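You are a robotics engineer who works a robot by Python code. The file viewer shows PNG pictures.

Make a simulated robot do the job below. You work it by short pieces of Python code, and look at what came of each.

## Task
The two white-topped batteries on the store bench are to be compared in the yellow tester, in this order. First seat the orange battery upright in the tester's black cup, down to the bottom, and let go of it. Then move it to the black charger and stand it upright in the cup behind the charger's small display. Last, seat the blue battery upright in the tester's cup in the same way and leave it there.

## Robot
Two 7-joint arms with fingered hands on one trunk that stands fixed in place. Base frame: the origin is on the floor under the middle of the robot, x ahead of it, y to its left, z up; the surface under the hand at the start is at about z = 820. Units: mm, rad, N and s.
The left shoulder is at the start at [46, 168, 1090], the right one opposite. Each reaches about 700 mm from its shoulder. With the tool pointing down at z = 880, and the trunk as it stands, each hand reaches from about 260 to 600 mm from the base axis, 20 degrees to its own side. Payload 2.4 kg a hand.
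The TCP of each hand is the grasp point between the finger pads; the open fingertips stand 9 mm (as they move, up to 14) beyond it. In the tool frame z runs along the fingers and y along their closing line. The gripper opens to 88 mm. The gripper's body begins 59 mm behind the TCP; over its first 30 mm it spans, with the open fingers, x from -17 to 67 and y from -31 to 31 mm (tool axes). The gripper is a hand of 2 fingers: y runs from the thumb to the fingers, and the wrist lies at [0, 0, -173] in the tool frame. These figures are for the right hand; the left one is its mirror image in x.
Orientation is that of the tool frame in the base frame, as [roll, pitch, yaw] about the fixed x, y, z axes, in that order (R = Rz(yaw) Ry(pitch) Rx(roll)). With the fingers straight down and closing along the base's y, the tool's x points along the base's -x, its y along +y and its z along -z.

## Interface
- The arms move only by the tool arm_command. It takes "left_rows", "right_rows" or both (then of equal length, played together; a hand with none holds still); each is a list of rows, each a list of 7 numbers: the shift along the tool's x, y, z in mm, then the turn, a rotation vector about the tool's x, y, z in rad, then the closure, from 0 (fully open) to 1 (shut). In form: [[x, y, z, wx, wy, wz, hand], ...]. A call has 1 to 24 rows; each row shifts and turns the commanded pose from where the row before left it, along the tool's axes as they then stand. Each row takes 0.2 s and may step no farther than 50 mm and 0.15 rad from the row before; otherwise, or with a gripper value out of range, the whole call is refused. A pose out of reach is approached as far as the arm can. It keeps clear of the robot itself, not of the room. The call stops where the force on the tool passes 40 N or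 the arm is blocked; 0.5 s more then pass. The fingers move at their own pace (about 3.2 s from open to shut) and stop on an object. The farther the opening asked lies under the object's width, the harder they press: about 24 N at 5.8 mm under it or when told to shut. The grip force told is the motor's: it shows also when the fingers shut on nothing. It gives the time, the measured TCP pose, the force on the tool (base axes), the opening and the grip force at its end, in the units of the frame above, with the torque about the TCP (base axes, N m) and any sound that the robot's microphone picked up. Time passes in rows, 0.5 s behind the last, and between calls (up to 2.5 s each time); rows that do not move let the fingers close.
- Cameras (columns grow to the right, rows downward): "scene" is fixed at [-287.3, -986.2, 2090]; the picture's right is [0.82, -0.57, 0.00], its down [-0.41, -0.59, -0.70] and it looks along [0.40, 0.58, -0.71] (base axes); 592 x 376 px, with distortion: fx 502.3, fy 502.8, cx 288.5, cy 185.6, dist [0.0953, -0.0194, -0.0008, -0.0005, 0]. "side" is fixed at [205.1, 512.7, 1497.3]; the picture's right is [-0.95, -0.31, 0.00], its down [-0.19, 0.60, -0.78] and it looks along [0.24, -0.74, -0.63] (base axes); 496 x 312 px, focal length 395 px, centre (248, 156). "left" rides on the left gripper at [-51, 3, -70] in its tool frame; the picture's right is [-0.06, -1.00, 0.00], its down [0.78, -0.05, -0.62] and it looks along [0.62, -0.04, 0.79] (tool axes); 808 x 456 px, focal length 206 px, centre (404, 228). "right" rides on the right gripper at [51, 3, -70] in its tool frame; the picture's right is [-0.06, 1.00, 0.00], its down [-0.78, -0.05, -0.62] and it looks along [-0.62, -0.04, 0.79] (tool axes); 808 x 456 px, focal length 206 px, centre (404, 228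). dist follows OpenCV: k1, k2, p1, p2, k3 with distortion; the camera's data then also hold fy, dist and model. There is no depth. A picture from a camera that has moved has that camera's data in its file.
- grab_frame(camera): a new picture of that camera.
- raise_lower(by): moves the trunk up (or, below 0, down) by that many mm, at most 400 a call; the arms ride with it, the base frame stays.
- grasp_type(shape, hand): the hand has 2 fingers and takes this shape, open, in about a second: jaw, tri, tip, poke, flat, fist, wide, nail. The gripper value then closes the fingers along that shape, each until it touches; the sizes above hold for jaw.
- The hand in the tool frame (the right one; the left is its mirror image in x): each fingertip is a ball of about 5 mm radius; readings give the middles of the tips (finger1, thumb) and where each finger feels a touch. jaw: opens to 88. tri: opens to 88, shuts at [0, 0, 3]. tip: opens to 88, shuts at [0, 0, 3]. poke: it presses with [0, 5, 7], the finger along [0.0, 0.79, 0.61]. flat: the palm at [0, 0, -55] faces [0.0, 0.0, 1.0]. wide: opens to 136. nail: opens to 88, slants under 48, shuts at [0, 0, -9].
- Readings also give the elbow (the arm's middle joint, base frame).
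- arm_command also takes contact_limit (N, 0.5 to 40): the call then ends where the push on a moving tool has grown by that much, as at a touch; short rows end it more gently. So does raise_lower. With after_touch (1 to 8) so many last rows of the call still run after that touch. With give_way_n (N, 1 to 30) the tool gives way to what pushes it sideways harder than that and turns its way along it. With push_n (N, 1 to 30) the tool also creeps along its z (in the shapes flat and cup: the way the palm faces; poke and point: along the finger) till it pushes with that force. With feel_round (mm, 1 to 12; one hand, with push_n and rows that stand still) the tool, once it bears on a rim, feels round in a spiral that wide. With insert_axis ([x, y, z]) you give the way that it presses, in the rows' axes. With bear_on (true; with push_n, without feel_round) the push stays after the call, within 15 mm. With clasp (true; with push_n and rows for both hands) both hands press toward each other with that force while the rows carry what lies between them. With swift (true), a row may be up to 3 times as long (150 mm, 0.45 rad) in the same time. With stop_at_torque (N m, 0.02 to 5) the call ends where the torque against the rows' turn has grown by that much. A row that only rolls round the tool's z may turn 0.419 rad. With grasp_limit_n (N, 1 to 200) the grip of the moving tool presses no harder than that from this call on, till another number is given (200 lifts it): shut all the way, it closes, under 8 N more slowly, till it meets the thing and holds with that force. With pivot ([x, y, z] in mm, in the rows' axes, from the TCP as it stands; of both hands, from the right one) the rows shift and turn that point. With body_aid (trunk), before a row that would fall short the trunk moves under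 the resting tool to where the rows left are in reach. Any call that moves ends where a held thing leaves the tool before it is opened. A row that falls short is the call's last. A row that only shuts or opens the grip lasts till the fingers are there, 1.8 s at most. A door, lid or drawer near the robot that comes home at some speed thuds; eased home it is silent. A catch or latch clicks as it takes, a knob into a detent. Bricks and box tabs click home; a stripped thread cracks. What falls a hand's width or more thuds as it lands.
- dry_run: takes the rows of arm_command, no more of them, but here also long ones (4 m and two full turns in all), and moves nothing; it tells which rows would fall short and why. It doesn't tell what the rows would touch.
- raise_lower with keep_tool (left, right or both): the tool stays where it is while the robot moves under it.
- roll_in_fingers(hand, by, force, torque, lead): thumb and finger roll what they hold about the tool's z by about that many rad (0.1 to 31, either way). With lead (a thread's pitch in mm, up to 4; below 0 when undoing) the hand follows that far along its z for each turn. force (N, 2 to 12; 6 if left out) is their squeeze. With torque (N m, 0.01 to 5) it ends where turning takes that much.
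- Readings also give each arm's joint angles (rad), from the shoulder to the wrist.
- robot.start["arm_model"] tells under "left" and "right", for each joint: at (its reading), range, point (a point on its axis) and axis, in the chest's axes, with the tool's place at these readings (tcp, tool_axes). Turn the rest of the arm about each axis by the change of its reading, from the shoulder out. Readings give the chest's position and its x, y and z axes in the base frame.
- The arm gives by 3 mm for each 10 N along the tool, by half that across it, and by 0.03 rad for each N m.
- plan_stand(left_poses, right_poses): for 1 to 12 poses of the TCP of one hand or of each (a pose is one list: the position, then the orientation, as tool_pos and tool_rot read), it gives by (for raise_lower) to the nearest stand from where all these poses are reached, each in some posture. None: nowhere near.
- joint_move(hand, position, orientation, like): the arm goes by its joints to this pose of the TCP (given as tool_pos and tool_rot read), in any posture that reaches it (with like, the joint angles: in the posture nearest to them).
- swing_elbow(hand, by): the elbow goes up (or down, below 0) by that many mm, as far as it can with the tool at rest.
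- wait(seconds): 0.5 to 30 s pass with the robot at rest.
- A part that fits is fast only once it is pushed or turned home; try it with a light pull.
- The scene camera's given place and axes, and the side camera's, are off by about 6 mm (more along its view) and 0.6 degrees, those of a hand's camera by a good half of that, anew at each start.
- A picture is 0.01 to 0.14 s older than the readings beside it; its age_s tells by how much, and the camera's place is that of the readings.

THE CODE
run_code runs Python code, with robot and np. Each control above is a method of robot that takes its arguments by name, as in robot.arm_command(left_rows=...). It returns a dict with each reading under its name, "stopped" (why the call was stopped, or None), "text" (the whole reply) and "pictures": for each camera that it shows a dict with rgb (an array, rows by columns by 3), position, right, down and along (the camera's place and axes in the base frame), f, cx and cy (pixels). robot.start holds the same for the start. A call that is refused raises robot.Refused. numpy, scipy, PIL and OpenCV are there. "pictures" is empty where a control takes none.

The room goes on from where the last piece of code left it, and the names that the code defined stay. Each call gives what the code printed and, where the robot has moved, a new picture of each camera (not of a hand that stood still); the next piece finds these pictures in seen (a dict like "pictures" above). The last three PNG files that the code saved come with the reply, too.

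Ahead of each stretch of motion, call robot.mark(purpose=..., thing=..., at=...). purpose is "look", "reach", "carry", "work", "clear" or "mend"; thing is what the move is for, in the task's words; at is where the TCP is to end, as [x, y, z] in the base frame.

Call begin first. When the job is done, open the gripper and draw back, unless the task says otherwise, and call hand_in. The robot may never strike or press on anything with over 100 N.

Request:
begin()

```text
The code runs in /workdir/runs/start0.
t: 0.0
left_tool_pos: [354.7, 46.4, 1154.1]
left_tool_rot: [-3.141, 0.0, -3.141]
left_force: [-0.7, -0.6, -0.1]
left_torque: [-0.02, -0.01, 0.0]
left_grip_width: 87.8
left_grip_force: 0.0
left_shape: jaw
left_fingertips: [[-0.3, 49.2, 3.8], [0.2, -49.9, 3.2]]
left_joint angles: [2.133, 0.424, -1.281, 1.581, -1.105, 2.009, -0.246]
left_elbow: [273.9, 254.0, 1213.7]
right_tool_pos: [406.0, -280.6, 1085.3]
right_tool_rot: [3.141, -0.001, 3.141]
right_force: [-0.1, -0.2, 0.8]
right_torque: [0.01, 0.0, -0.02]
right_grip_width: 88.2
right_grip_force: 0.1
right_shape: jaw
right_fingertips: [[-0.4, 48.7, 3.8], [-0.3, -49.3, 2.9]]
right_joint angles: [2.004, 1.009, -1.407, 1.55, 1.751, -2.012, -0.976]
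right_elbow: [202.0, -383.9, 1147.3]
trunk travel left (down, up): [-321.0, 529.0]
chest position: [30.7, -0.0, 1092.3]
chest axes: [[0.9944, 0.0001, -0.106], [0.0, 1.0, 0.0009], [0.106, -0.0009, 0.9944]]
at 0 s; pictures: scene, right, left, side
```

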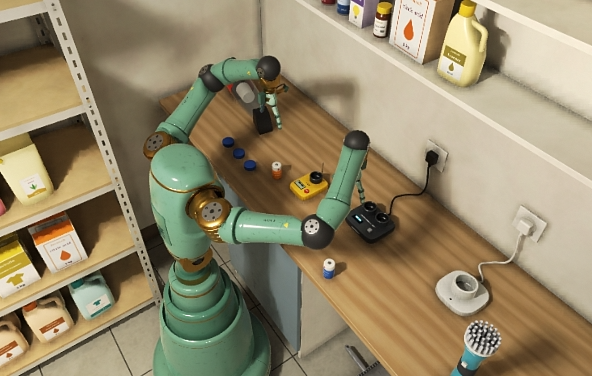

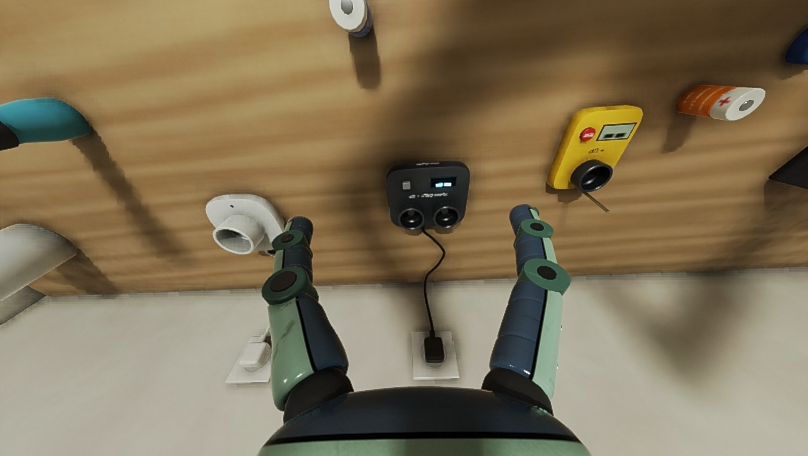

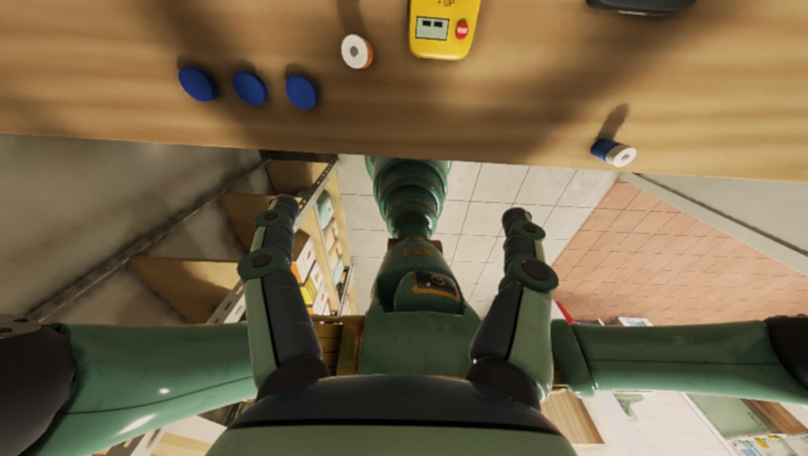

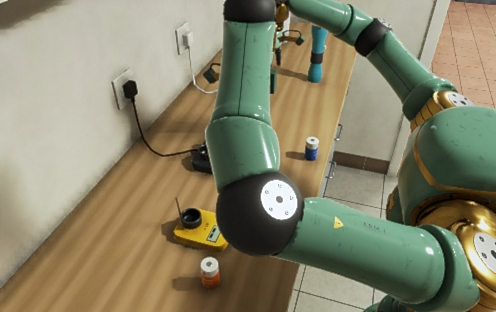

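```python
from PIL import Image
import cv2
st=robot.start
print(st.keys())
P0=st['pictures']
for k,p in P0.items():
    print(k,{a:(b if a!='rgb' else b.shape) for a,b in p.items()})
print(st['arm_model'])
def crop(p,box,s,name):
    im=Image.fromarray(p['rgb']).crop(box)
    im=im.resize((im.width*s,im.height*s),Image.BICUBIC); im.save(name)
crop(P0['scene'],(250,140,420,300),6,'a.png')
crop(P0['right'],(370,60,790,250),3,'b.png')
crop(P0['side'],(150,120,340,312),5,'c.png')
```

```text
dict_keys(['stopped', 'text', 't', 'left_tool_pos', 'left_tool_rot', 'left_force', 'left_torque', 'left_grip_width', 'left_grip_force', 'left_shape', 'left_fingertips', 'left_joint angles', 'left_elbow', 'right_tool_pos', 'right_tool_rot', 'right_force', 'right_torque', 'right_grip_width', 'right_grip_force', 'right_shape', 'right_fingertips', 'right_joint angles', 'right_elbow', 'trunk travel left (down, up)', 'chest position', 'chest axes', 'pictures', 'arm_model'])
scene {'position': array([-287.3, -986.2, 2090. ]), 'right': array([ 0.8228, -0.5684,  0.    ]), 'down': array([-0.4051, -0.5865, -0.7014]), 'along': array([ 0.3986,  0.5771, -0.7128]), 'f': 502.3, 'cx': 288.5, 'cy': 185.6, 'fy': 502.8, 'dist': array([ 0.0953, -0.0194, -0.0008, -0.0005,  0.    ]), 'model': 'radial', 'age_s': 0.064, 'rgb': (376, 592, 3)}
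right {'position': array([ 355.7, -276.6, 1155.9]), 'right': array([0.061 , 0.9981, 0.0018]), 'down': array([ 0.7842, -0.049 ,  0.6186]), 'along': array([ 0.6175, -0.0363, -0.7857]), 'f': 206.1, 'cx': 404.0, 'cy': 228.0, 'age_s': 0.047, 'rgb': (456, 808, 3)}
left {'position': array([ 407.2,   49.7, 1224.7]), 'right': array([ 6.190e-02, -9.981e-01, -7.000e-04]), 'down': array([-0.7835, -0.0489,  0.6194]), 'along': array([-0.6183, -0.0378, -0.785 ]), 'f': 206.1, 'cx': 404.0, 'cy': 228.0, 'age_s': 0.036, 'rgb': (456, 808, 3)}
side {'position': array([ 205.1,  512.7, 1497.3]), 'right': array([-0.9507, -0.3101,  0.    ]), 'down': array([-0.1941,  0.5951, -0.7799]), 'along': array([ 0.2419, -0.7414, -0.626 ]), 'f': 394.7, 'cx': 248.0, 'cy': 156.0, 'age_s': 0.084, 'rgb': (312, 496, 3)}
{'left': {'at': [2.13244, 0.42446, -1.28194, 1.58092, -1.10497, 2.0094, -0.24592], 'range': [[-1.15192, 2.96706], [-0.40143, 2.56563], [-2.56563, 2.56563], [0.03491, 2.51327], [-2.86234, 2.86234], [-2.00713, 2.00713], [-3.00197, 3.00197]], 'point': [[15.9, 104.7, 0.0], [15.9, 168.8, -0.1], [78.3, 202.3, 39.5], [228.9, 256.3, 144.3], [263.9, 197.3, 193.6], [293.3, 48.4, 269.6], [299.2, 48.3, 214.9]], 'axis': [[-0.0001, -1.0, 0.0009], [-0.5357, 0.0008, 0.8444], [-0.7695, -0.4122, -0.4878], [0.6126, -0.2604, -0.7463], [-0.1728, 0.8772, -0.4479], [0.9643, 0.2434, 0.1046], [-0.1084, 0.0022, 0.9941]], 'slides': [False, False, False, False, False, False, False], 'tcp': [312.0, 48.0, 97.5], 'tool_axes': [[-0.9941, 0.0, -0.1084], [0.0002, 1.0, -0.0021], [0.1084, -0.0022, -0.9941]]}, 'right': {'at': [2.00277, 1.00845, -1.40621, 1.54898, 1.75004, -2.01236, -0.97581], 'range': [[-1.15192, 2.96706], [-0.40143, 2.56563], [-2.56563, 2.56563], [0.03491, 2.51327], [-2.86234, 2.86234], [-2.00713, 2.00713], [-3.00197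, 3.00197]], 'point': [[15.9, -102.7, 0.2], [15.9, -166.8, 0.2], [55.1, -235.4, 18.6], [165.4, -381.1, 75.0], [234.0, -364.1, 121.3], [352.5, -277.9, 207.0], [358.4, -278.0, 152.4]], 'axis': [[-0.0001, -1.0, 0.0009], [0.4221, -0.0009, -0.9066], [0.4832, -0.8459, 0.2258], [-0.5421, -0.0866, 0.8359], [0.6979, 0.5078, 0.5052], [0.5573, -0.828, 0.0624], [0.1086, -0.0018, -0.9941]], 'slides': [False, False, False, False, False, False, False], 'tcp': [371.3, -278.2, 35.0], 'tool_axes': [[-0.9941, -0.0004, -0.1086], [-0.0002, 1.0, -0.0018], [0.1086, -0.0018, -0.9941]]}}
at 0 s; pictures: a.png, b.png, c.png
```

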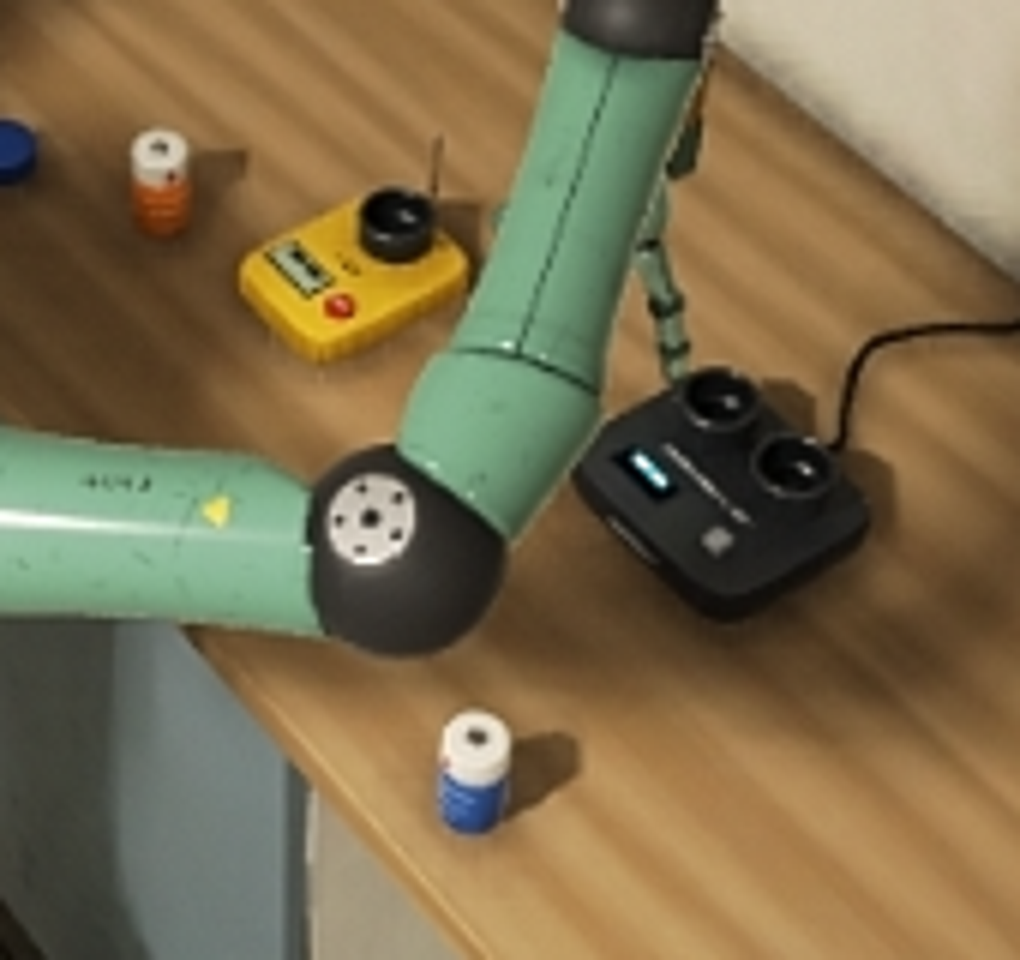

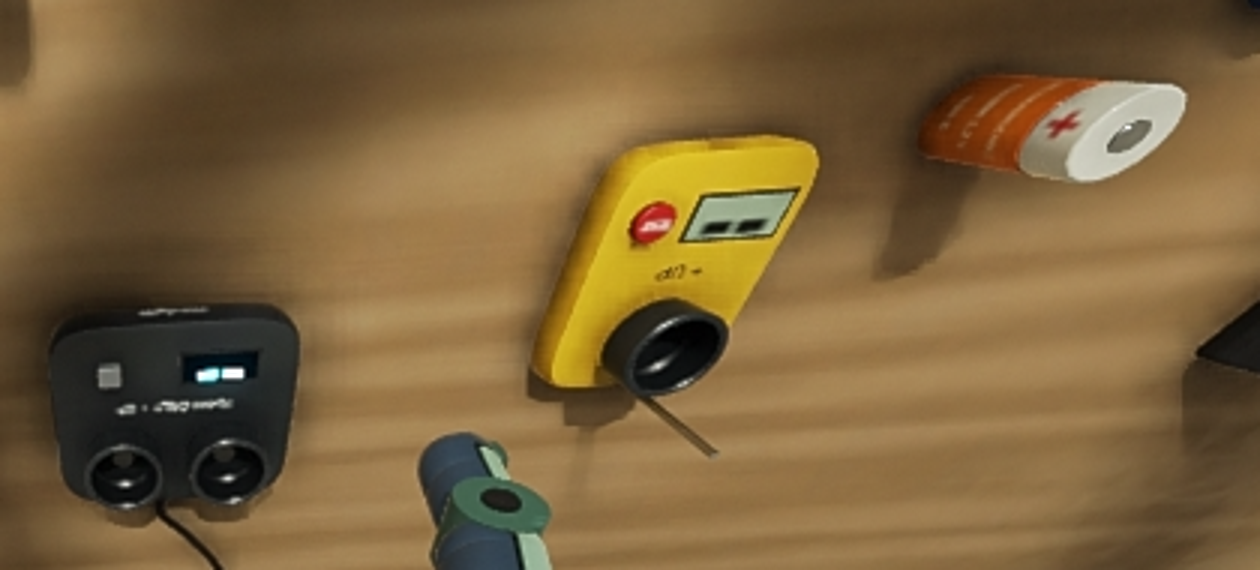

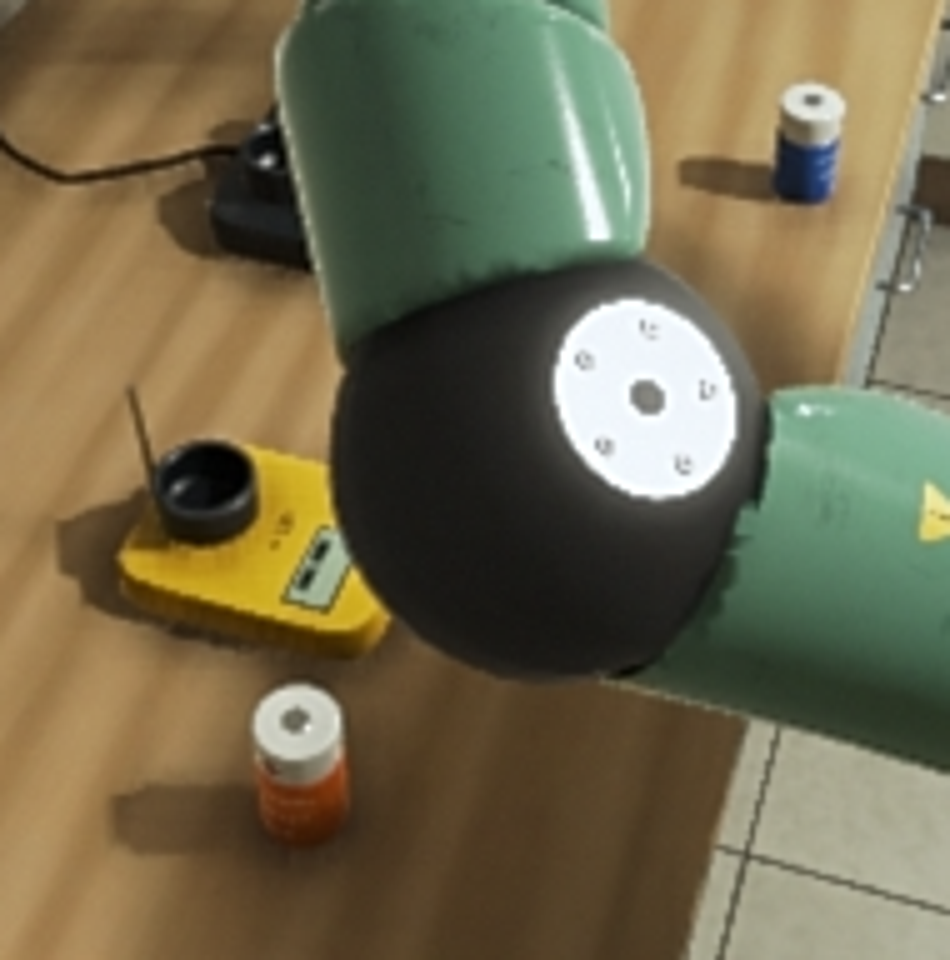

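```python
from PIL import ImageDraw
def gcrop(p,box,s,name=None,step=10,gamma=1.0,marks=None):
    rgb=p['rgb']
    if gamma!=1.0: rgb=(255*(rgb/255.)**gamma).astype(np.uint8)
    im=Image.fromarray(rgb).crop(box)
    im=im.resize((im.width*s,im.height*s),Image.BICUBIC)
    d=ImageDraw.Draw(im)
    for x in range((box[0]+step-1)//step*step,box[2],step):
        X=(x-box[0]+0.5)*s; d.line([(X,0),(X,8)],fill=(255,0,255)); d.text((X+2,8),str(x),fill=(255,0,255))
    for y in range((box[1]+step-1)//step*step,box[3],step):
        Y=(y-box[1]+0.5)*s; d.line([(0,Y),(8,Y)],fill=(255,0,255)); d.text((10,Y-5),str(y),fill=(255,0,255))
    if marks is not None:
        for m in marks:
            X=(m[0]-box[0]+0.5)*s;Y=(m[1]-box[1]+0.5)*s
            d.ellipse([X-1,Y-1,X+1,Y+1],fill=(0,255,0))
    if name: im.save(name)
    return im
def tile(ims,name,cols=None):
    cols=cols or len(ims)
    w=max(i.width for i in ims);h=max(i.height for i in ims)
    rows=(len(ims)+cols-1)//cols
    o=Image.new('RGB',(w*cols,h*rows))
    for k,i in enumerate(ims): o.paste(i,((k%cols)*w,(k//cols)*h))
    o.save(name)
def around(p,c,r=25,s=10,**k): 
    c=[int(round(c[0])),int(round(c[1]))]
    return gcrop(p,(c[0]-r,c[1]-r,c[0]+r,c[1]+r),s,**k)
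tile([around(P0['scene'],(275,170)),around(P0['side'],(210,270)),around(P0['right'],(740,100)),around(P0['left'],(355,50))],'a.png',2)
tile([around(P0['scene'],(330,270)),around(P0['side'],(310,150)),around(P0['right'],(350,25)),around(P0['left'],(615,150))],'b.png',2)
tile([around(P0['scene'],(315,180),gamma=.6),around(P0['side'],(190,220),gamma=.6),around(P0['right'],(595,185),gamma=.6),around(P0['scene'],(375,215),gamma=.6),around(P0['right'],(445,215),gamma=.6),around(P0['left'],(445,25))],'c.png',3)
```

```text
at 0 s; pictures: a.png, b.png, c.png
```

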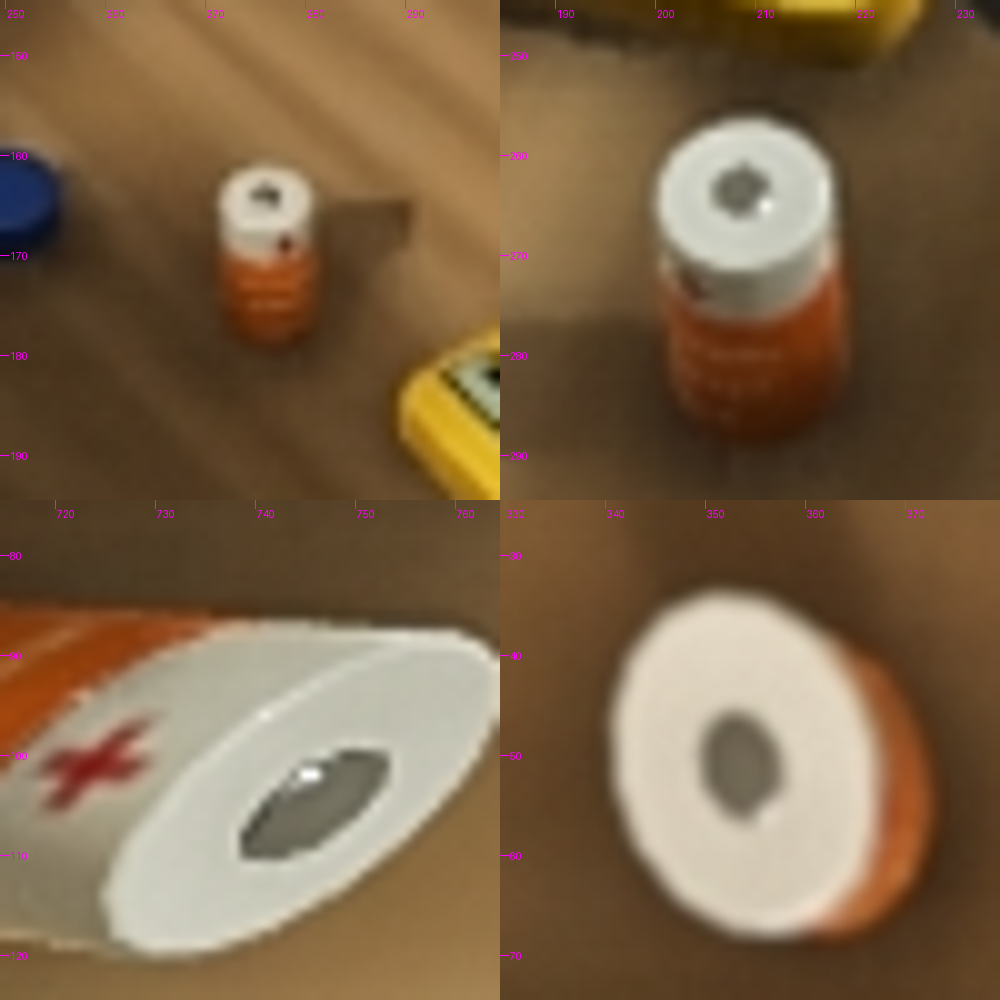

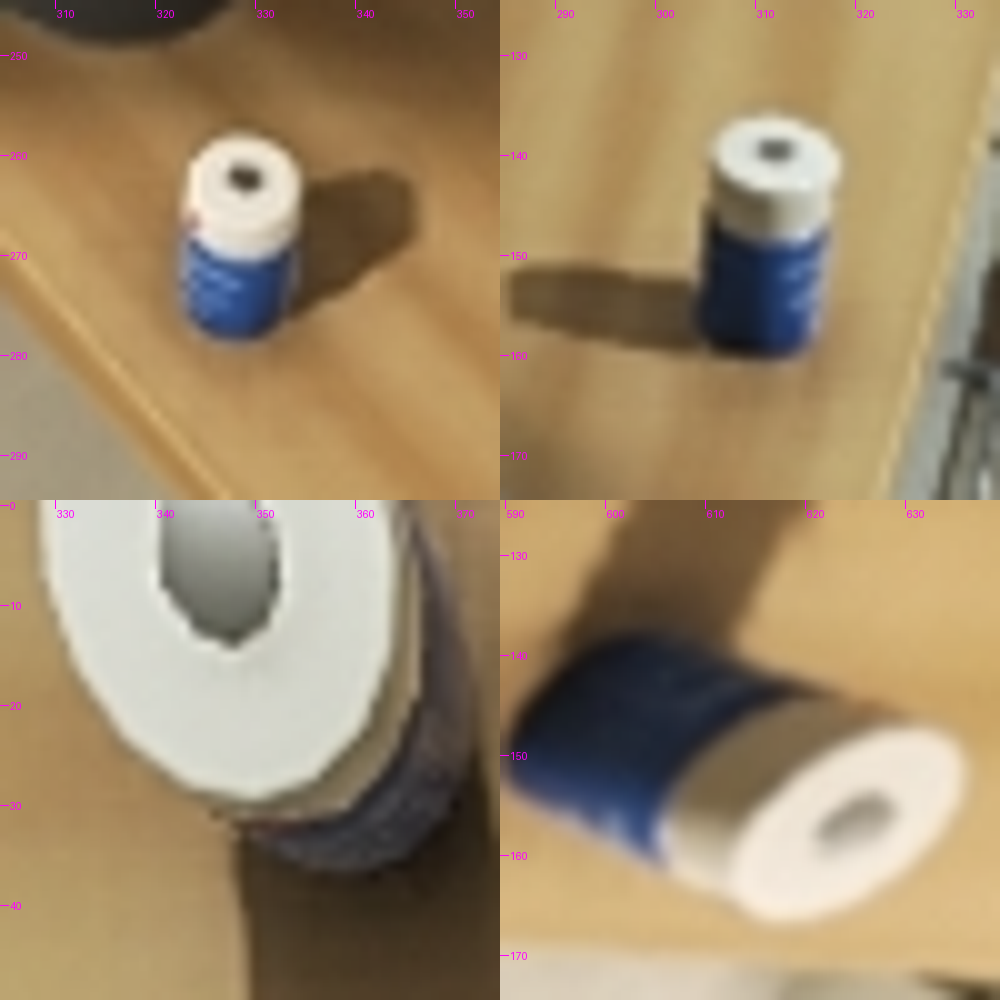

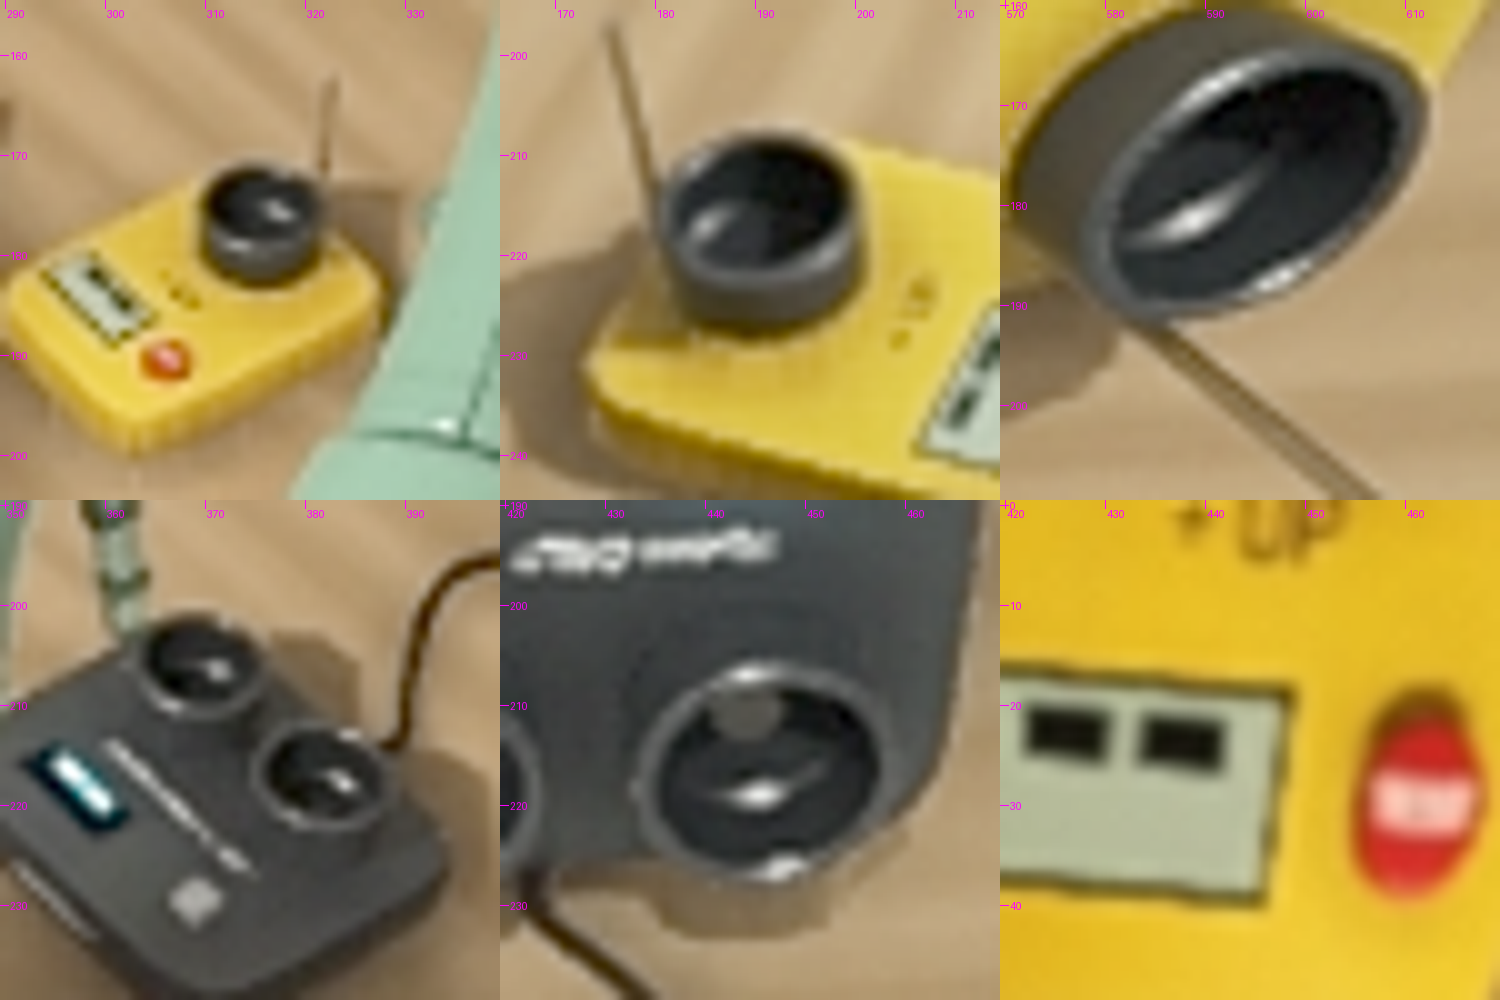

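```python
from scipy.optimize import least_squares
from scipy.spatial.transform import Rotation as Rot
def proj(p,X):
    X=np.atleast_2d(np.array(X,float))-p['position']
    z=X@p['along']; x=X@p['right']/z; y=X@p['down']/z
    if 'dist' in p:
        k1,k2,p1,p2,k3=p['dist']; r2=x*x+y*y; g=1+k1*r2+k2*r2*r2+k3*r2**3
        x,y=x*g+2*p1*x*y+p2*(r2+2*x*x), y*g+p1*(r2+2*y*y)+2*p2*x*y
    return np.stack([p['f']*x+p['cx']-OFF,p.get('fy',p['f'])*y+p['cy']-OFF],1).squeeze()
OFF=0.5
def ray(p,uv):
    x=(uv[0]+OFF-p['cx'])/p['f'];y=(uv[1]+OFF-p['cy'])/p.get('fy',p['f'])
    if 'dist' in p:
        x,y=cv2.undistortPoints(np.array([[[x,y]]],float),np.eye(3),np.array(p['dist'])).ravel()
    d=p['along']+x*p['right']+y*p['down'];return d/np.linalg.norm(d)
def onz(p,uv,z):
    d=ray(p,uv);return p['position']+d*(z-p['position'][2])/d[2]
def tri(obs,P=P0):
    A=np.zeros((3,3));b=np.zeros(3)
    for c,uv in obs.items():
        d=ray(P[c],uv);M=np.eye(3)-np.outer(d,d);A+=M;b+=M@P[c]['position']
    X=np.linalg.solve(A,b);return X
OBS={'or':{'scene':(276.1,164.5),'side':(209,264),'right':(744.7,104),'left':(354,51)},
'bl':{'scene':(328.9,262.5),'side':(312.1,140),'right':(346.4,5),'left':(624.3,156.8)},
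'tc':{'scene':(315.4,175.2),'side':(190.5,215),'right':(595,177.9)},
'post':{'scene':(323,162),'side':(175.5,197.3),'right':(607.8,211)},
'c1':{'scene':(369.2,206),'right':(446,216.5)},
'c2':{'scene':(381.5,217.2),'right':(411,218.5)},
'red':{'scene':(306.2,190.3),'right':(588,134.3),'left':(461.7,30)},
'grey':{'scene':(369,229.6),'right':(405.7,185.2)},
}
for k,o in OBS.items():
    X=tri(o);print(k,X.round(1),{c:(proj(P0[c],X)-uv).round(1) for c,uv in o.items()})
tile([gcrop(P0['scene'],(215,125,275,185),10),gcrop(P0['left'],(170,50,330,130),4),gcrop(P0['right'],(560,100,650,160),7),gcrop(P0['left'],(400,0,490,70),7),gcrop(P0['right'],(380,155,480,240),6,gamma=.6),gcrop(P0['side'],(170,130,230,190),10,gamma=.6)],'a.png',2)
```

```text
or [414.9 110.5 879. ] {'scene': array([-1. , -1.6]), 'side': array([-1.6, -0.1]), 'right': array([-6.9, -0. ]), 'left': array([2.8, 2.6])}
bl [ 307.1 -331.3  877. ] {'scene': array([-1.1, -0.4]), 'side': array([-2. ,  0.9]), 'right': array([-5.6, -1.8]), 'left': array([0.1, 0.9])}
tc [503.9  -3.7 866.3] {'scene': array([-0.9, -1.1]), 'side': array([-0.6, -0.6]), 'right': array([-4.2, -1.3])}
post [533.8  -3.3 911.6] {'scene': array([-1.1, -0.8]), 'side': array([-0.6, -0.9]), 'right': array([-4.4, -1.1])}
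c1 [ 578.4 -211.2  843.8] {'scene': array([ 0.2, -0.3]), 'right': array([-0.1, -0.7])}
c2 [ 573.2 -275.8  851.9] {'scene': array([ 0.2, -0.3]), 'right': array([-0.1, -0.7])}
red [448.4 -26.1 843.8] {'scene': array([-0.9, -1.5]), 'right': array([-5.2,  0.1]), 'left': array([0.3, 0.2])}
grey [ 516.9 -282.   832.8] {'scene': array([ 0.1, -0.1]), 'right': array([ 0.1, -0.4])}
at 0 s; pictures: a.png
```

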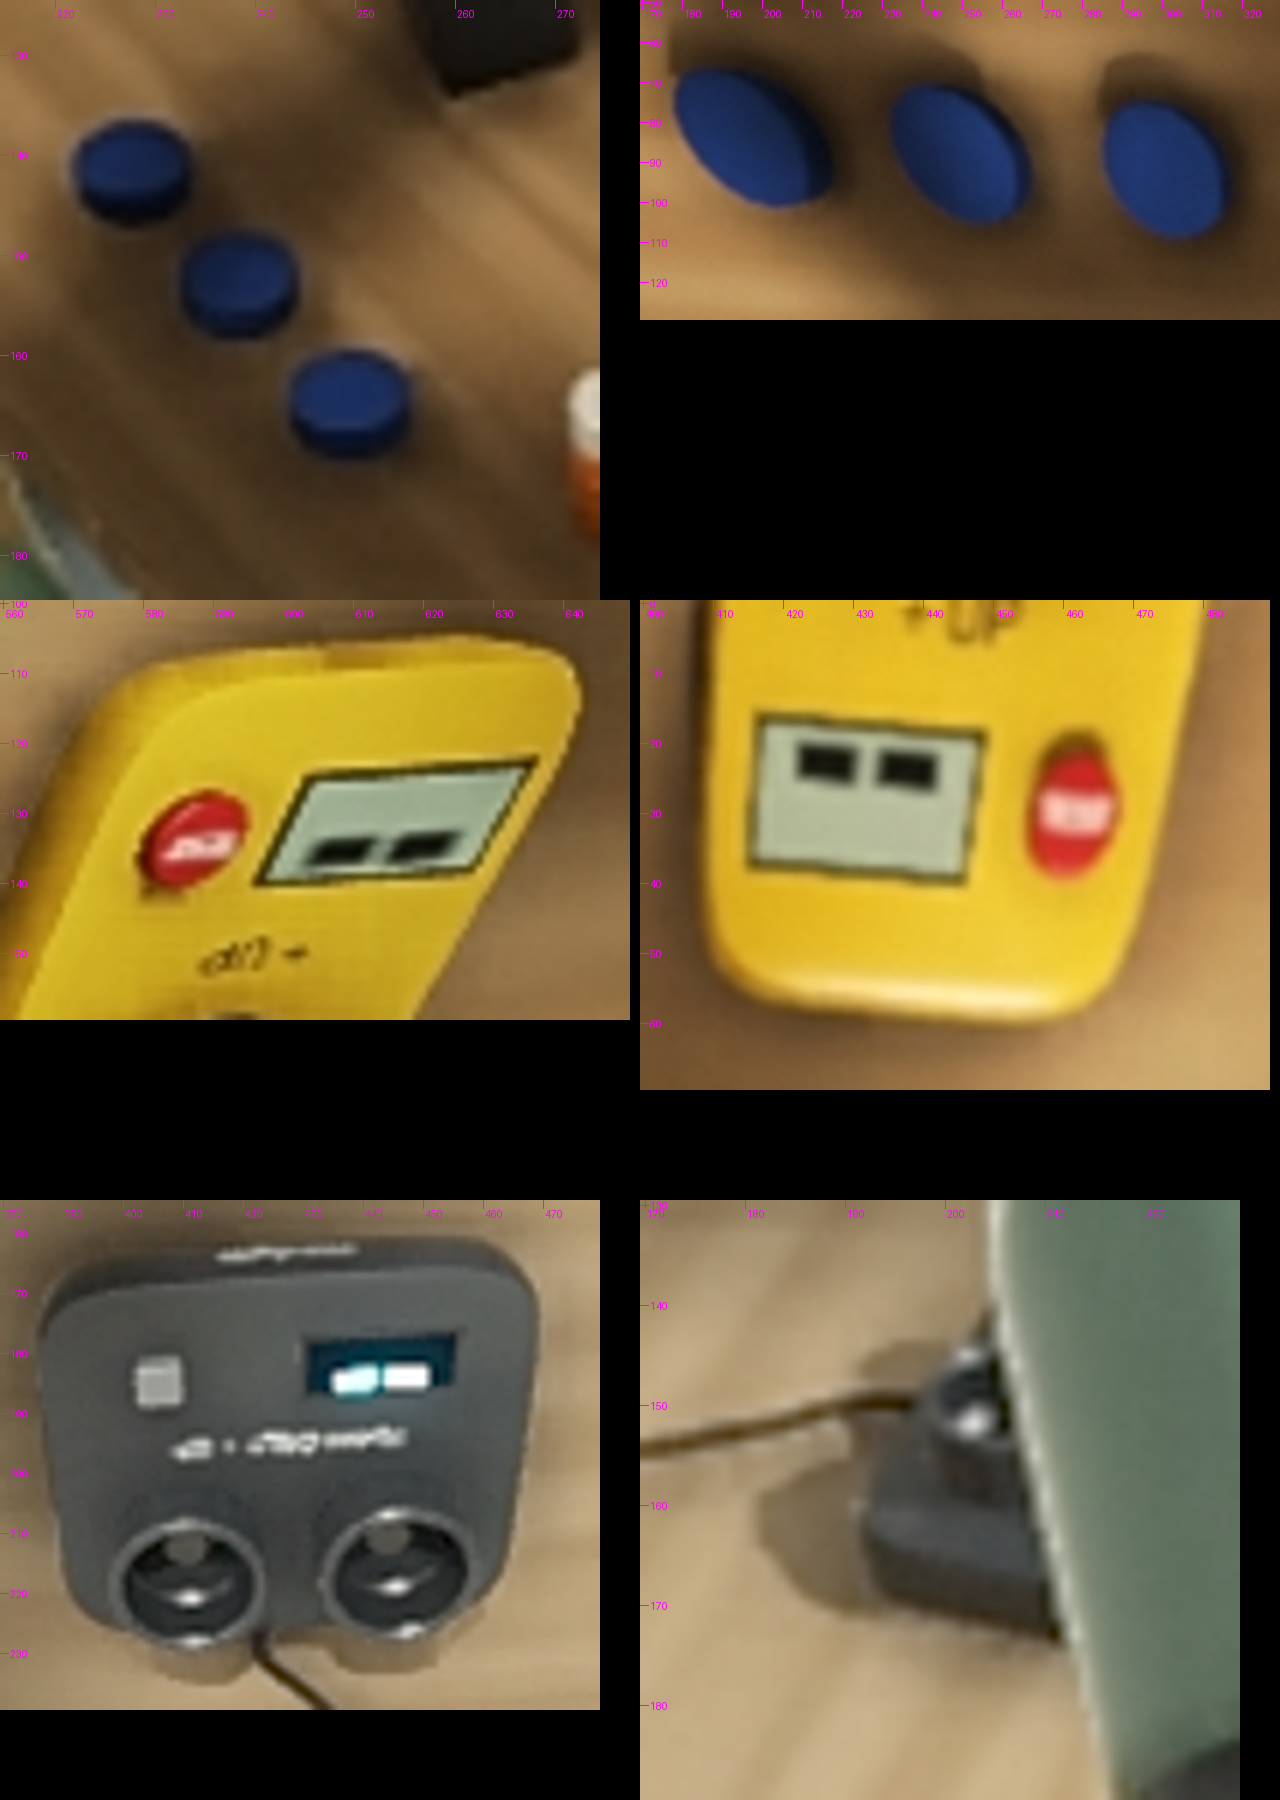

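```python
OBS.update({
'd1':{'scene':(227.6,140.6),'left':(195,84)},
'd2':{'scene':(238.4,151.7),'left':(248.3,88)},
'd3':{'scene':(249.4,163.5),'left':(300.8,91.5)},
'lcdA':{'right':(636.6,121.9),'left':(414.6,38.2),'scene':(293,181.7),'side':(205.8,240.6)},
'lcdB':{'right':(602.7,124.3),'left':(446.3,40.3),'scene':(301,189.5)},
'lcdC':{'right':(595.3,140.5),'left':(449.2,18),'scene':(305.5,186.8)},
'lcdD':{'right':(627.6,138.6),'left':(415.8,15.3),'scene':(298,179)},
})
# the side view's corner on the cup side / left side is lcdD
OBS['lcdD']['side']=OBS['lcdA'].pop('side')
def adj(p,c):
    q=dict(p);R=np.stack([p['right'],p['down'],p['along']],1)
    R2=R@Rot.from_rotvec(c[:3]).as_matrix()
    q['right'],q['down'],q['along']=R2.T;q['position']=p['position']+R@c[3:6];return q
cams=['scene','side','right','left']
SIG={'scene':[.0075]*3+[4,4,7],'side':[.0075]*3+[4,4,7],'right':[.0045]*3+[2.5,2.5,3.5],'left':[.0045]*3+[2.5,2.5,3.5]}
names=list(OBS)
def res(x):
    r=[]
    C={c:x[6*i:6*i+6] for i,c in enumerate(cams)}
    Q={c:adj(P0[c],C[c]) for c in cams}
    for c in cams: r+=list(C[c]/SIG[c])
    for j,n in enumerate(names):
        X=x[24+3*j:27+3*j]
        for c,uv in OBS[n].items(): r+=list((proj(Q[c],X)-uv)/0.4)
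    g=lambda n:x[24+3*names.index(n)+2]
    r+=[(g('or')-g('bl'))/.5,(g('c1')-g('c2'))/.3,(g('d1')-g('d2'))/.3,(g('d3')-g('d2'))/.3]+[(g('lcdA')-g('lcd'+k))/.3 for k in 'BCD']
    return np.array(r)
for OFF in (0,0.5):
    x0=np.concatenate([np.zeros(24)]+[tri(OBS[n]) for n in names])
    s=least_squares(res,x0);print('OFF',OFF,s.cost)
    cov=np.linalg.inv(s.jac.T@s.jac);sd=np.sqrt(np.diag(cov))
    CAL={c:s.x[6*i:6*i+6] for i,c in enumerate(cams)}
    for c in cams: print(c,CAL[c].round(4))
    PT={n:s.x[24+3*j:27+3*j] for j,n in enumerate(names)}
    for j,n in enumerate(names): print(n,PT[n].round(1),sd[24+3*j:27+3*j].round(1),{c:(proj(adj(P0[c],CAL[c]),PT[n])-uv).round(1).tolist() for c,uv in OBS[n].items()})
```

```text
OFF 0 7.360922645905571
scene [ 0.0031 -0.0016  0.0025  0.1852 -0.3114  0.8558]
side [-2.3000e-03 -4.7000e-03  5.0000e-04 -1.4063e+00  1.4275e+00  7.2800e-01]
right [ 6.0000e-04 -2.5000e-03  1.1000e-03 -6.2690e-01  2.0420e-01  1.1326e+00]
left [ 5.0000e-04  1.2000e-03 -1.0000e-03 -1.9670e-01  1.3343e+00  3.1200e-02]
or [416.4 114.4 879.2] [2.2 2.2 2.8] {'scene': [-0.1, -0.2], 'side': [0.0, 0.2], 'right': [0.0, 0.3], 'left': [0.1, 0.3]}
bl [ 309.2 -327.2  879.2] [2.2 2.1 2.8] {'scene': [0.1, 0.0], 'side': [-0.0, 0.0], 'right': [-0.0, 0.0], 'left': [-0.0, 0.1]}
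tc [507.1   1.5 864.9] [2.3 2.1 2.9] {'scene': [0.1, 0.0], 'side': [0.2, 0.1], 'right': [0.0, 0.1]}
post [537.    2.  909.9] [2.4 2.1 2.8] {'scene': [-0.2, 0.3], 'side': [0.0, 0.0], 'right': [0.0, 0.2]}
c1 [ 560.3 -219.1  870.1] [3.2 2.2 4. ] {'scene': [-0.1, 0.1], 'right': [0.0, 0.1]}
c2 [ 560.6 -278.2  870.1] [3.2 2.2 4. ] {'scene': [-0.1, 0.1], 'right': [0.0, 0.1]}
red [448.1 -24.4 846.7] [2.2 1.9 2.9] {'scene': [-0.1, -0.2], 'right': [-0.1, -0.0], 'left': [-0.0, 0.0]}
grey [ 507.  -283.9  851.9] [2.9 2.1 4.2] {'scene': [0.3, -0.2], 'right': [0.0, -0.2]}
d1 [363.2 371.7 836.6] [2.5 3.8 3.8] {'scene': [-0.0, -0.3], 'left': [0.1, 0.0]}
d2 [363.2 291.4 836.6] [2.4 3.2 3.8] {'scene': [-0.1, 0.0], 'left': [0.0, -0.0]}
d3 [363.6 210.7 836.6] [2.3 2.7 3.8] {'scene': [0.3, 0.2], 'left': [-0.1, 0.1]}
lcdA [436.6  37.5 842.7] [2.2 2.  2.8] {'right': [-0.1, -0.3], 'left': [-0.1, -0.2], 'scene': [0.1, 0.2]}
lcdB [437.2  -6.8 842.6] [2.2 1.9 2.8] {'right': [0.1, -0.0], 'left': [0.3, -0.1], 'scene': [-0.4, -0.3]}
lcdC [458.7  -6.2 842.6] [2.2 1.9 2.8] {'right': [0.0, 0.0], 'left': [0.1, 0.0], 'scene': [0.0, -0.2]}
lcdD [458.5  38.2 842.7] [2.3 2.  2.9] {'right': [-0.1, -0.3], 'left': [-0.3, -0.1], 'scene': [0.1, 0.3], 'side': [-0.2, -0.3]}
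OFF 0.5 7.762747129244743
scene [ 0.0043 -0.0024  0.0022 -0.0998 -0.5179  1.2247]
side [-9.0000e-04 -5.7000e-03  6.0000e-04 -1.5573e+00  1.0253e+00  9.1200e-01]
right [ 0.0012 -0.0024  0.001  -0.9727 -0.0413  0.9537]
left [ 9.0000e-04  7.0000e-04 -1.5000e-03 -4.6720e-01  1.1188e+00 -1.7680e-01]
or [416.3 114.2 879.9] [2.2 2.2 2.8] {'scene': [-0.1, -0.2], 'side': [0.0, 0.2], 'right': [0.0, 0.4], 'left': [0.1, 0.3]}
bl [ 309.2 -327.   879.9] [2.2 2.1 2.8] {'scene': [0.1, 0.0], 'side': [-0.0, 0.0], 'right': [-0.0, 0.0], 'left': [-0.1, 0.1]}
tc [507.    1.4 865.7] [2.3 2.1 2.9] {'scene': [0.1, 0.0], 'side': [0.2, 0.1], 'right': [0.0, 0.1]}
post [536.8   2.  910.7] [2.4 2.1 2.8] {'scene': [-0.2, 0.4], 'side': [0.0, 0.0], 'right': [0.0, 0.2]}
c1 [ 560.6 -218.6  870.4] [3.2 2.2 4. ] {'scene': [-0.1, 0.1], 'right': [-0.0, 0.1]}
c2 [ 560.9 -277.6  870.4] [3.2 2.2 4. ] {'scene': [-0.0, 0.1], 'right': [0.0, 0.0]}
red [448.  -24.4 847.6] [2.2 1.9 2.9] {'scene': [-0.1, -0.2], 'right': [-0.1, -0.0], 'left': [-0.0, 0.0]}
grey [ 507.2 -283.4  852.3] [2.9 2.1 4.2] {'scene': [0.3, -0.2], 'right': [0.0, -0.2]}
d1 [363.1 371.3 837.5] [2.5 3.8 3.8] {'scene': [0.0, -0.3], 'left': [0.1, 0.0]}
d2 [363.1 291.  837.6] [2.4 3.2 3.8] {'scene': [-0.1, 0.0], 'left': [0.0, -0.0]}
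d3 [363.5 210.4 837.6] [2.3 2.7 3.8] {'scene': [0.3, 0.2], 'left': [-0.1, 0.1]}
lcdA [436.5  37.4 843.6] [2.2 2.  2.8] {'right': [-0.1, -0.3], 'left': [-0.1, -0.2], 'scene': [0.1, 0.2]}
lcdB [437.1  -6.9 843.5] [2.2 1.9 2.8] {'right': [0.1, -0.1], 'left': [0.3, -0.1], 'scene': [-0.4, -0.3]}
lcdC [458.6  -6.2 843.5] [2.2 1.9 2.8] {'right': [0.0, 0.0], 'left': [0.1, 0.0], 'scene': [0.0, -0.2]}
lcdD [458.4  38.2 843.6] [2.3 2.  2.9] {'right': [-0.1, -0.3], 'left': [-0.3, -0.1], 'scene': [0.1, 0.3], 'side': [-0.2, -0.3]}
at 0 s; pictures: none, as the robot has not moved
```

```python
from scipy.ndimage import map_coordinates
Q0={c:adj(P0[c],CAL[c]) for c in cams}
def circ(c,r,n=48):
    a=np.linspace(0,2*np.pi,n,endpoint=False);return np.array(c)+r*np.stack([np.cos(a),np.sin(a),0*a],1)
def ov(p,cs,r=25,s=10,gamma=.7,n=36):
    m=np.concatenate([proj(p,circ(c,rr,n)) for c,rr in cs])
    return around(p,(m.max(0)+m.min(0))/2,r,s,gamma=gamma,marks=m)
o=PT['or'];b=PT['bl'];tc=PT['tc'];c1=PT['c1']
dz=np.array([0,0,1.])
tile([ov(Q0['left'],[(o,16.5),(o-60*dz,16.5)]),ov(Q0['side'],[(o,16.5),(o-60*dz,16.5)]),ov(Q0['right'],[(o,16.5),(o-60*dz,16.5)],50,5),
ov(Q0['right'],[(tc,18.5),(tc,22),(tc-22*dz,22)]),ov(Q0['right'],[(c1,18.5),(c1,22),(c1-20*dz,22)]),ov(Q0['side'],[(tc,18.5),(tc,22),(tc-22*dz,22)])],'a.png',3)
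pi=np.pi
def pose(p,yaw=0): return [float(v) for v in p]+[pi,0,pi+yaw]
for yaw in (-1.2,-.8,-.4,0,.4,.8,1.2):
    print(yaw)
    for nm,kw in [('L or,tc',dict(left_poses=[pose((416,114,865),yaw),pose((507,1,890),yaw),pose((507,1,950),yaw)])),
              ('R tc',dict(right_poses=[pose((507,1,890),yaw),pose((507,1,950),yaw)])),
              ('R c1',dict(right_poses=[pose((561,-219,895),yaw),pose((561,-219,950),yaw)])),
              ('R bl',dict(right_poses=[pose((309,-327,865),yaw),pose((309,-327,950),yaw)]))]:
        r=robot.plan_stand(**kw);print('  ',nm,r['text'])
```

```text
-1.2
   L or,tc by: -100.0
   R tc by: -100.0
   R c1 by: None
   R bl by: 0.0
-0.8
   L or,tc by: -100.0
   R tc by: -100.0
   R c1 by: None
   R bl by: 0.0
-0.4
   L or,tc by: -100.0
   R tc by: -100.0
   R c1 by: None
   R bl by: 0.0
0
   L or,tc by: -100.0
   R tc by: -100.0
   R c1 by: None
   R bl by: 0.0
0.4
   L or,tc by: -100.0
   R tc by: -100.0
   R c1 by: None
   R bl by: 0.0
0.8
   L or,tc by: -100.0
   R tc by: -100.0
   R c1 by: None
   R bl by: 0.0
1.2
   L or,tc by: -100.0
   R tc by: -100.0
   R c1 by: None
   R bl by: 0.0
at 0 s; pictures: scene, side, a.png
```

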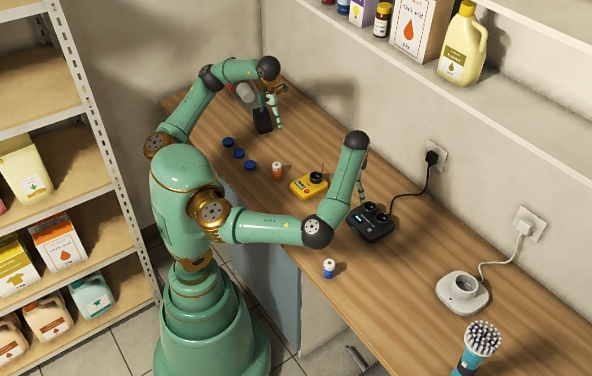

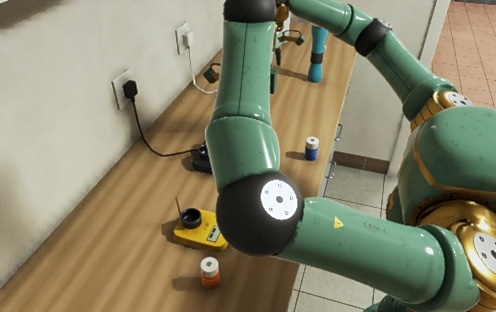

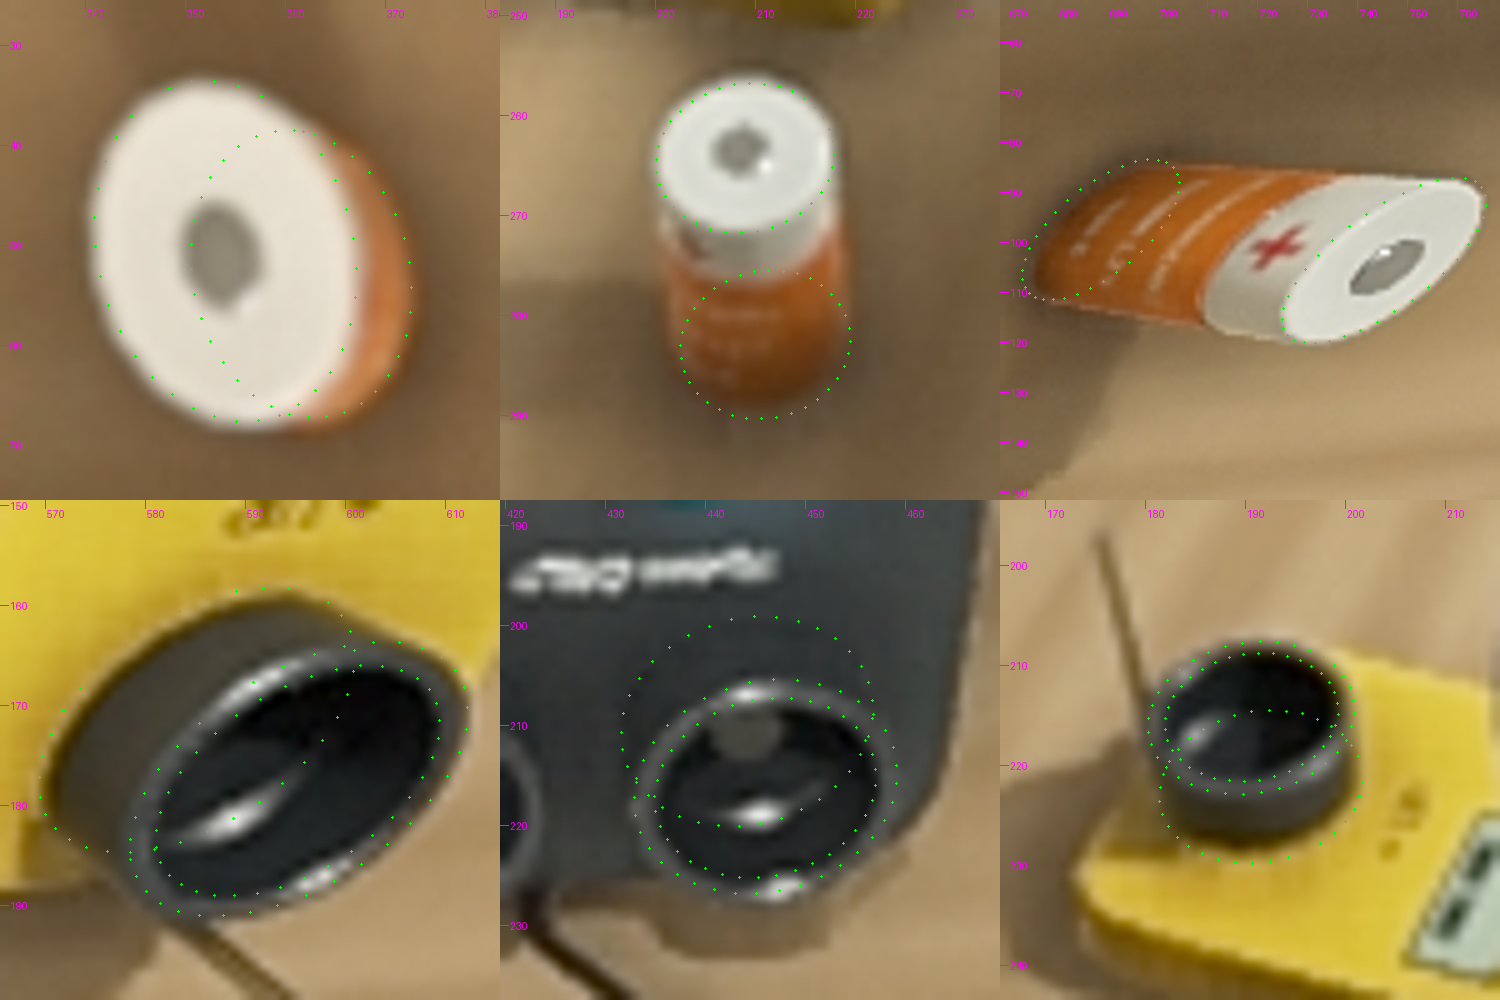

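```python
def RT(yaw,tilt):
    # fingers down, leaning forward by tilt (deg), heading yaw (deg)
    return Rot.from_euler('z',yaw,degrees=True)*Rot.from_euler('y',-tilt,degrees=True)*Rot.from_euler('xyz',[pi,0,pi])
def pose(p,yaw=0,tilt=0): return [float(v) for v in p]+[float(v) for v in RT(yaw,tilt).as_euler('xyz')]
print(RT(0,20).as_matrix().round(2))
for tilt in (5,10,15,20,25,30):
    print(tilt)
    for nm,kw in [('L or',dict(left_poses=[pose((416,114,865),-10,tilt)])),
              ('L tc',dict(left_poses=[pose((507,1,885),-15,tilt),pose((507,1,950),-15,tilt)])),
              ('R tc',dict(right_poses=[pose((507,1,885),15,tilt),pose((507,1,950),15,tilt)])),
              ('R c1',dict(right_poses=[pose((561,-219,890),0,tilt),pose((561,-219,950),0,tilt)])),
              ('R bl',dict(right_poses=[pose((309,-327,865),-15,tilt),pose((309,-327,950),-15,tilt)]))]:
        r=robot.plan_stand(**kw);print('  ',nm,r['text'])
tile([gcrop(P0['right'],(250,200,370,420),4),gcrop(P0['right'],(470,190,590,410),4),gcrop(P0['scene'],(250,70,300,140),12)],'a.png')
```

```text
[[-0.94  0.    0.34]
 [ 0.    1.    0.  ]
 [-0.34  0.   -0.94]]
5
   L or by: 0.0
   L tc by: -100.0
   R tc by: -100.0
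   R c1 by: None
   R bl by: 0.0
10
   L or by: 0.0
   L tc by: -100.0
   R tc by: -100.0
   R c1 by: -100.0
   R bl by: 0.0
15
   L or by: 0.0
   L tc by: -100.0
   R tc by: -100.0
   R c1 by: -100.0
   R bl by: 0.0
20
   L or by: 0.0
   L tc by: -100.0
   R tc by: -100.0
   R c1 by: -100.0
   R bl by: 0.0
25
   L or by: 0.0
   L tc by: 0.0
   R tc by: 0.0
   R c1 by: -100.0
   R bl by: 0.0
30
   L or by: 0.0
   L tc by: 0.0
   R tc by: 0.0
   R c1 by: -100.0
   R bl by: 0.0
at 0 s; pictures: scene, side, a.png
```

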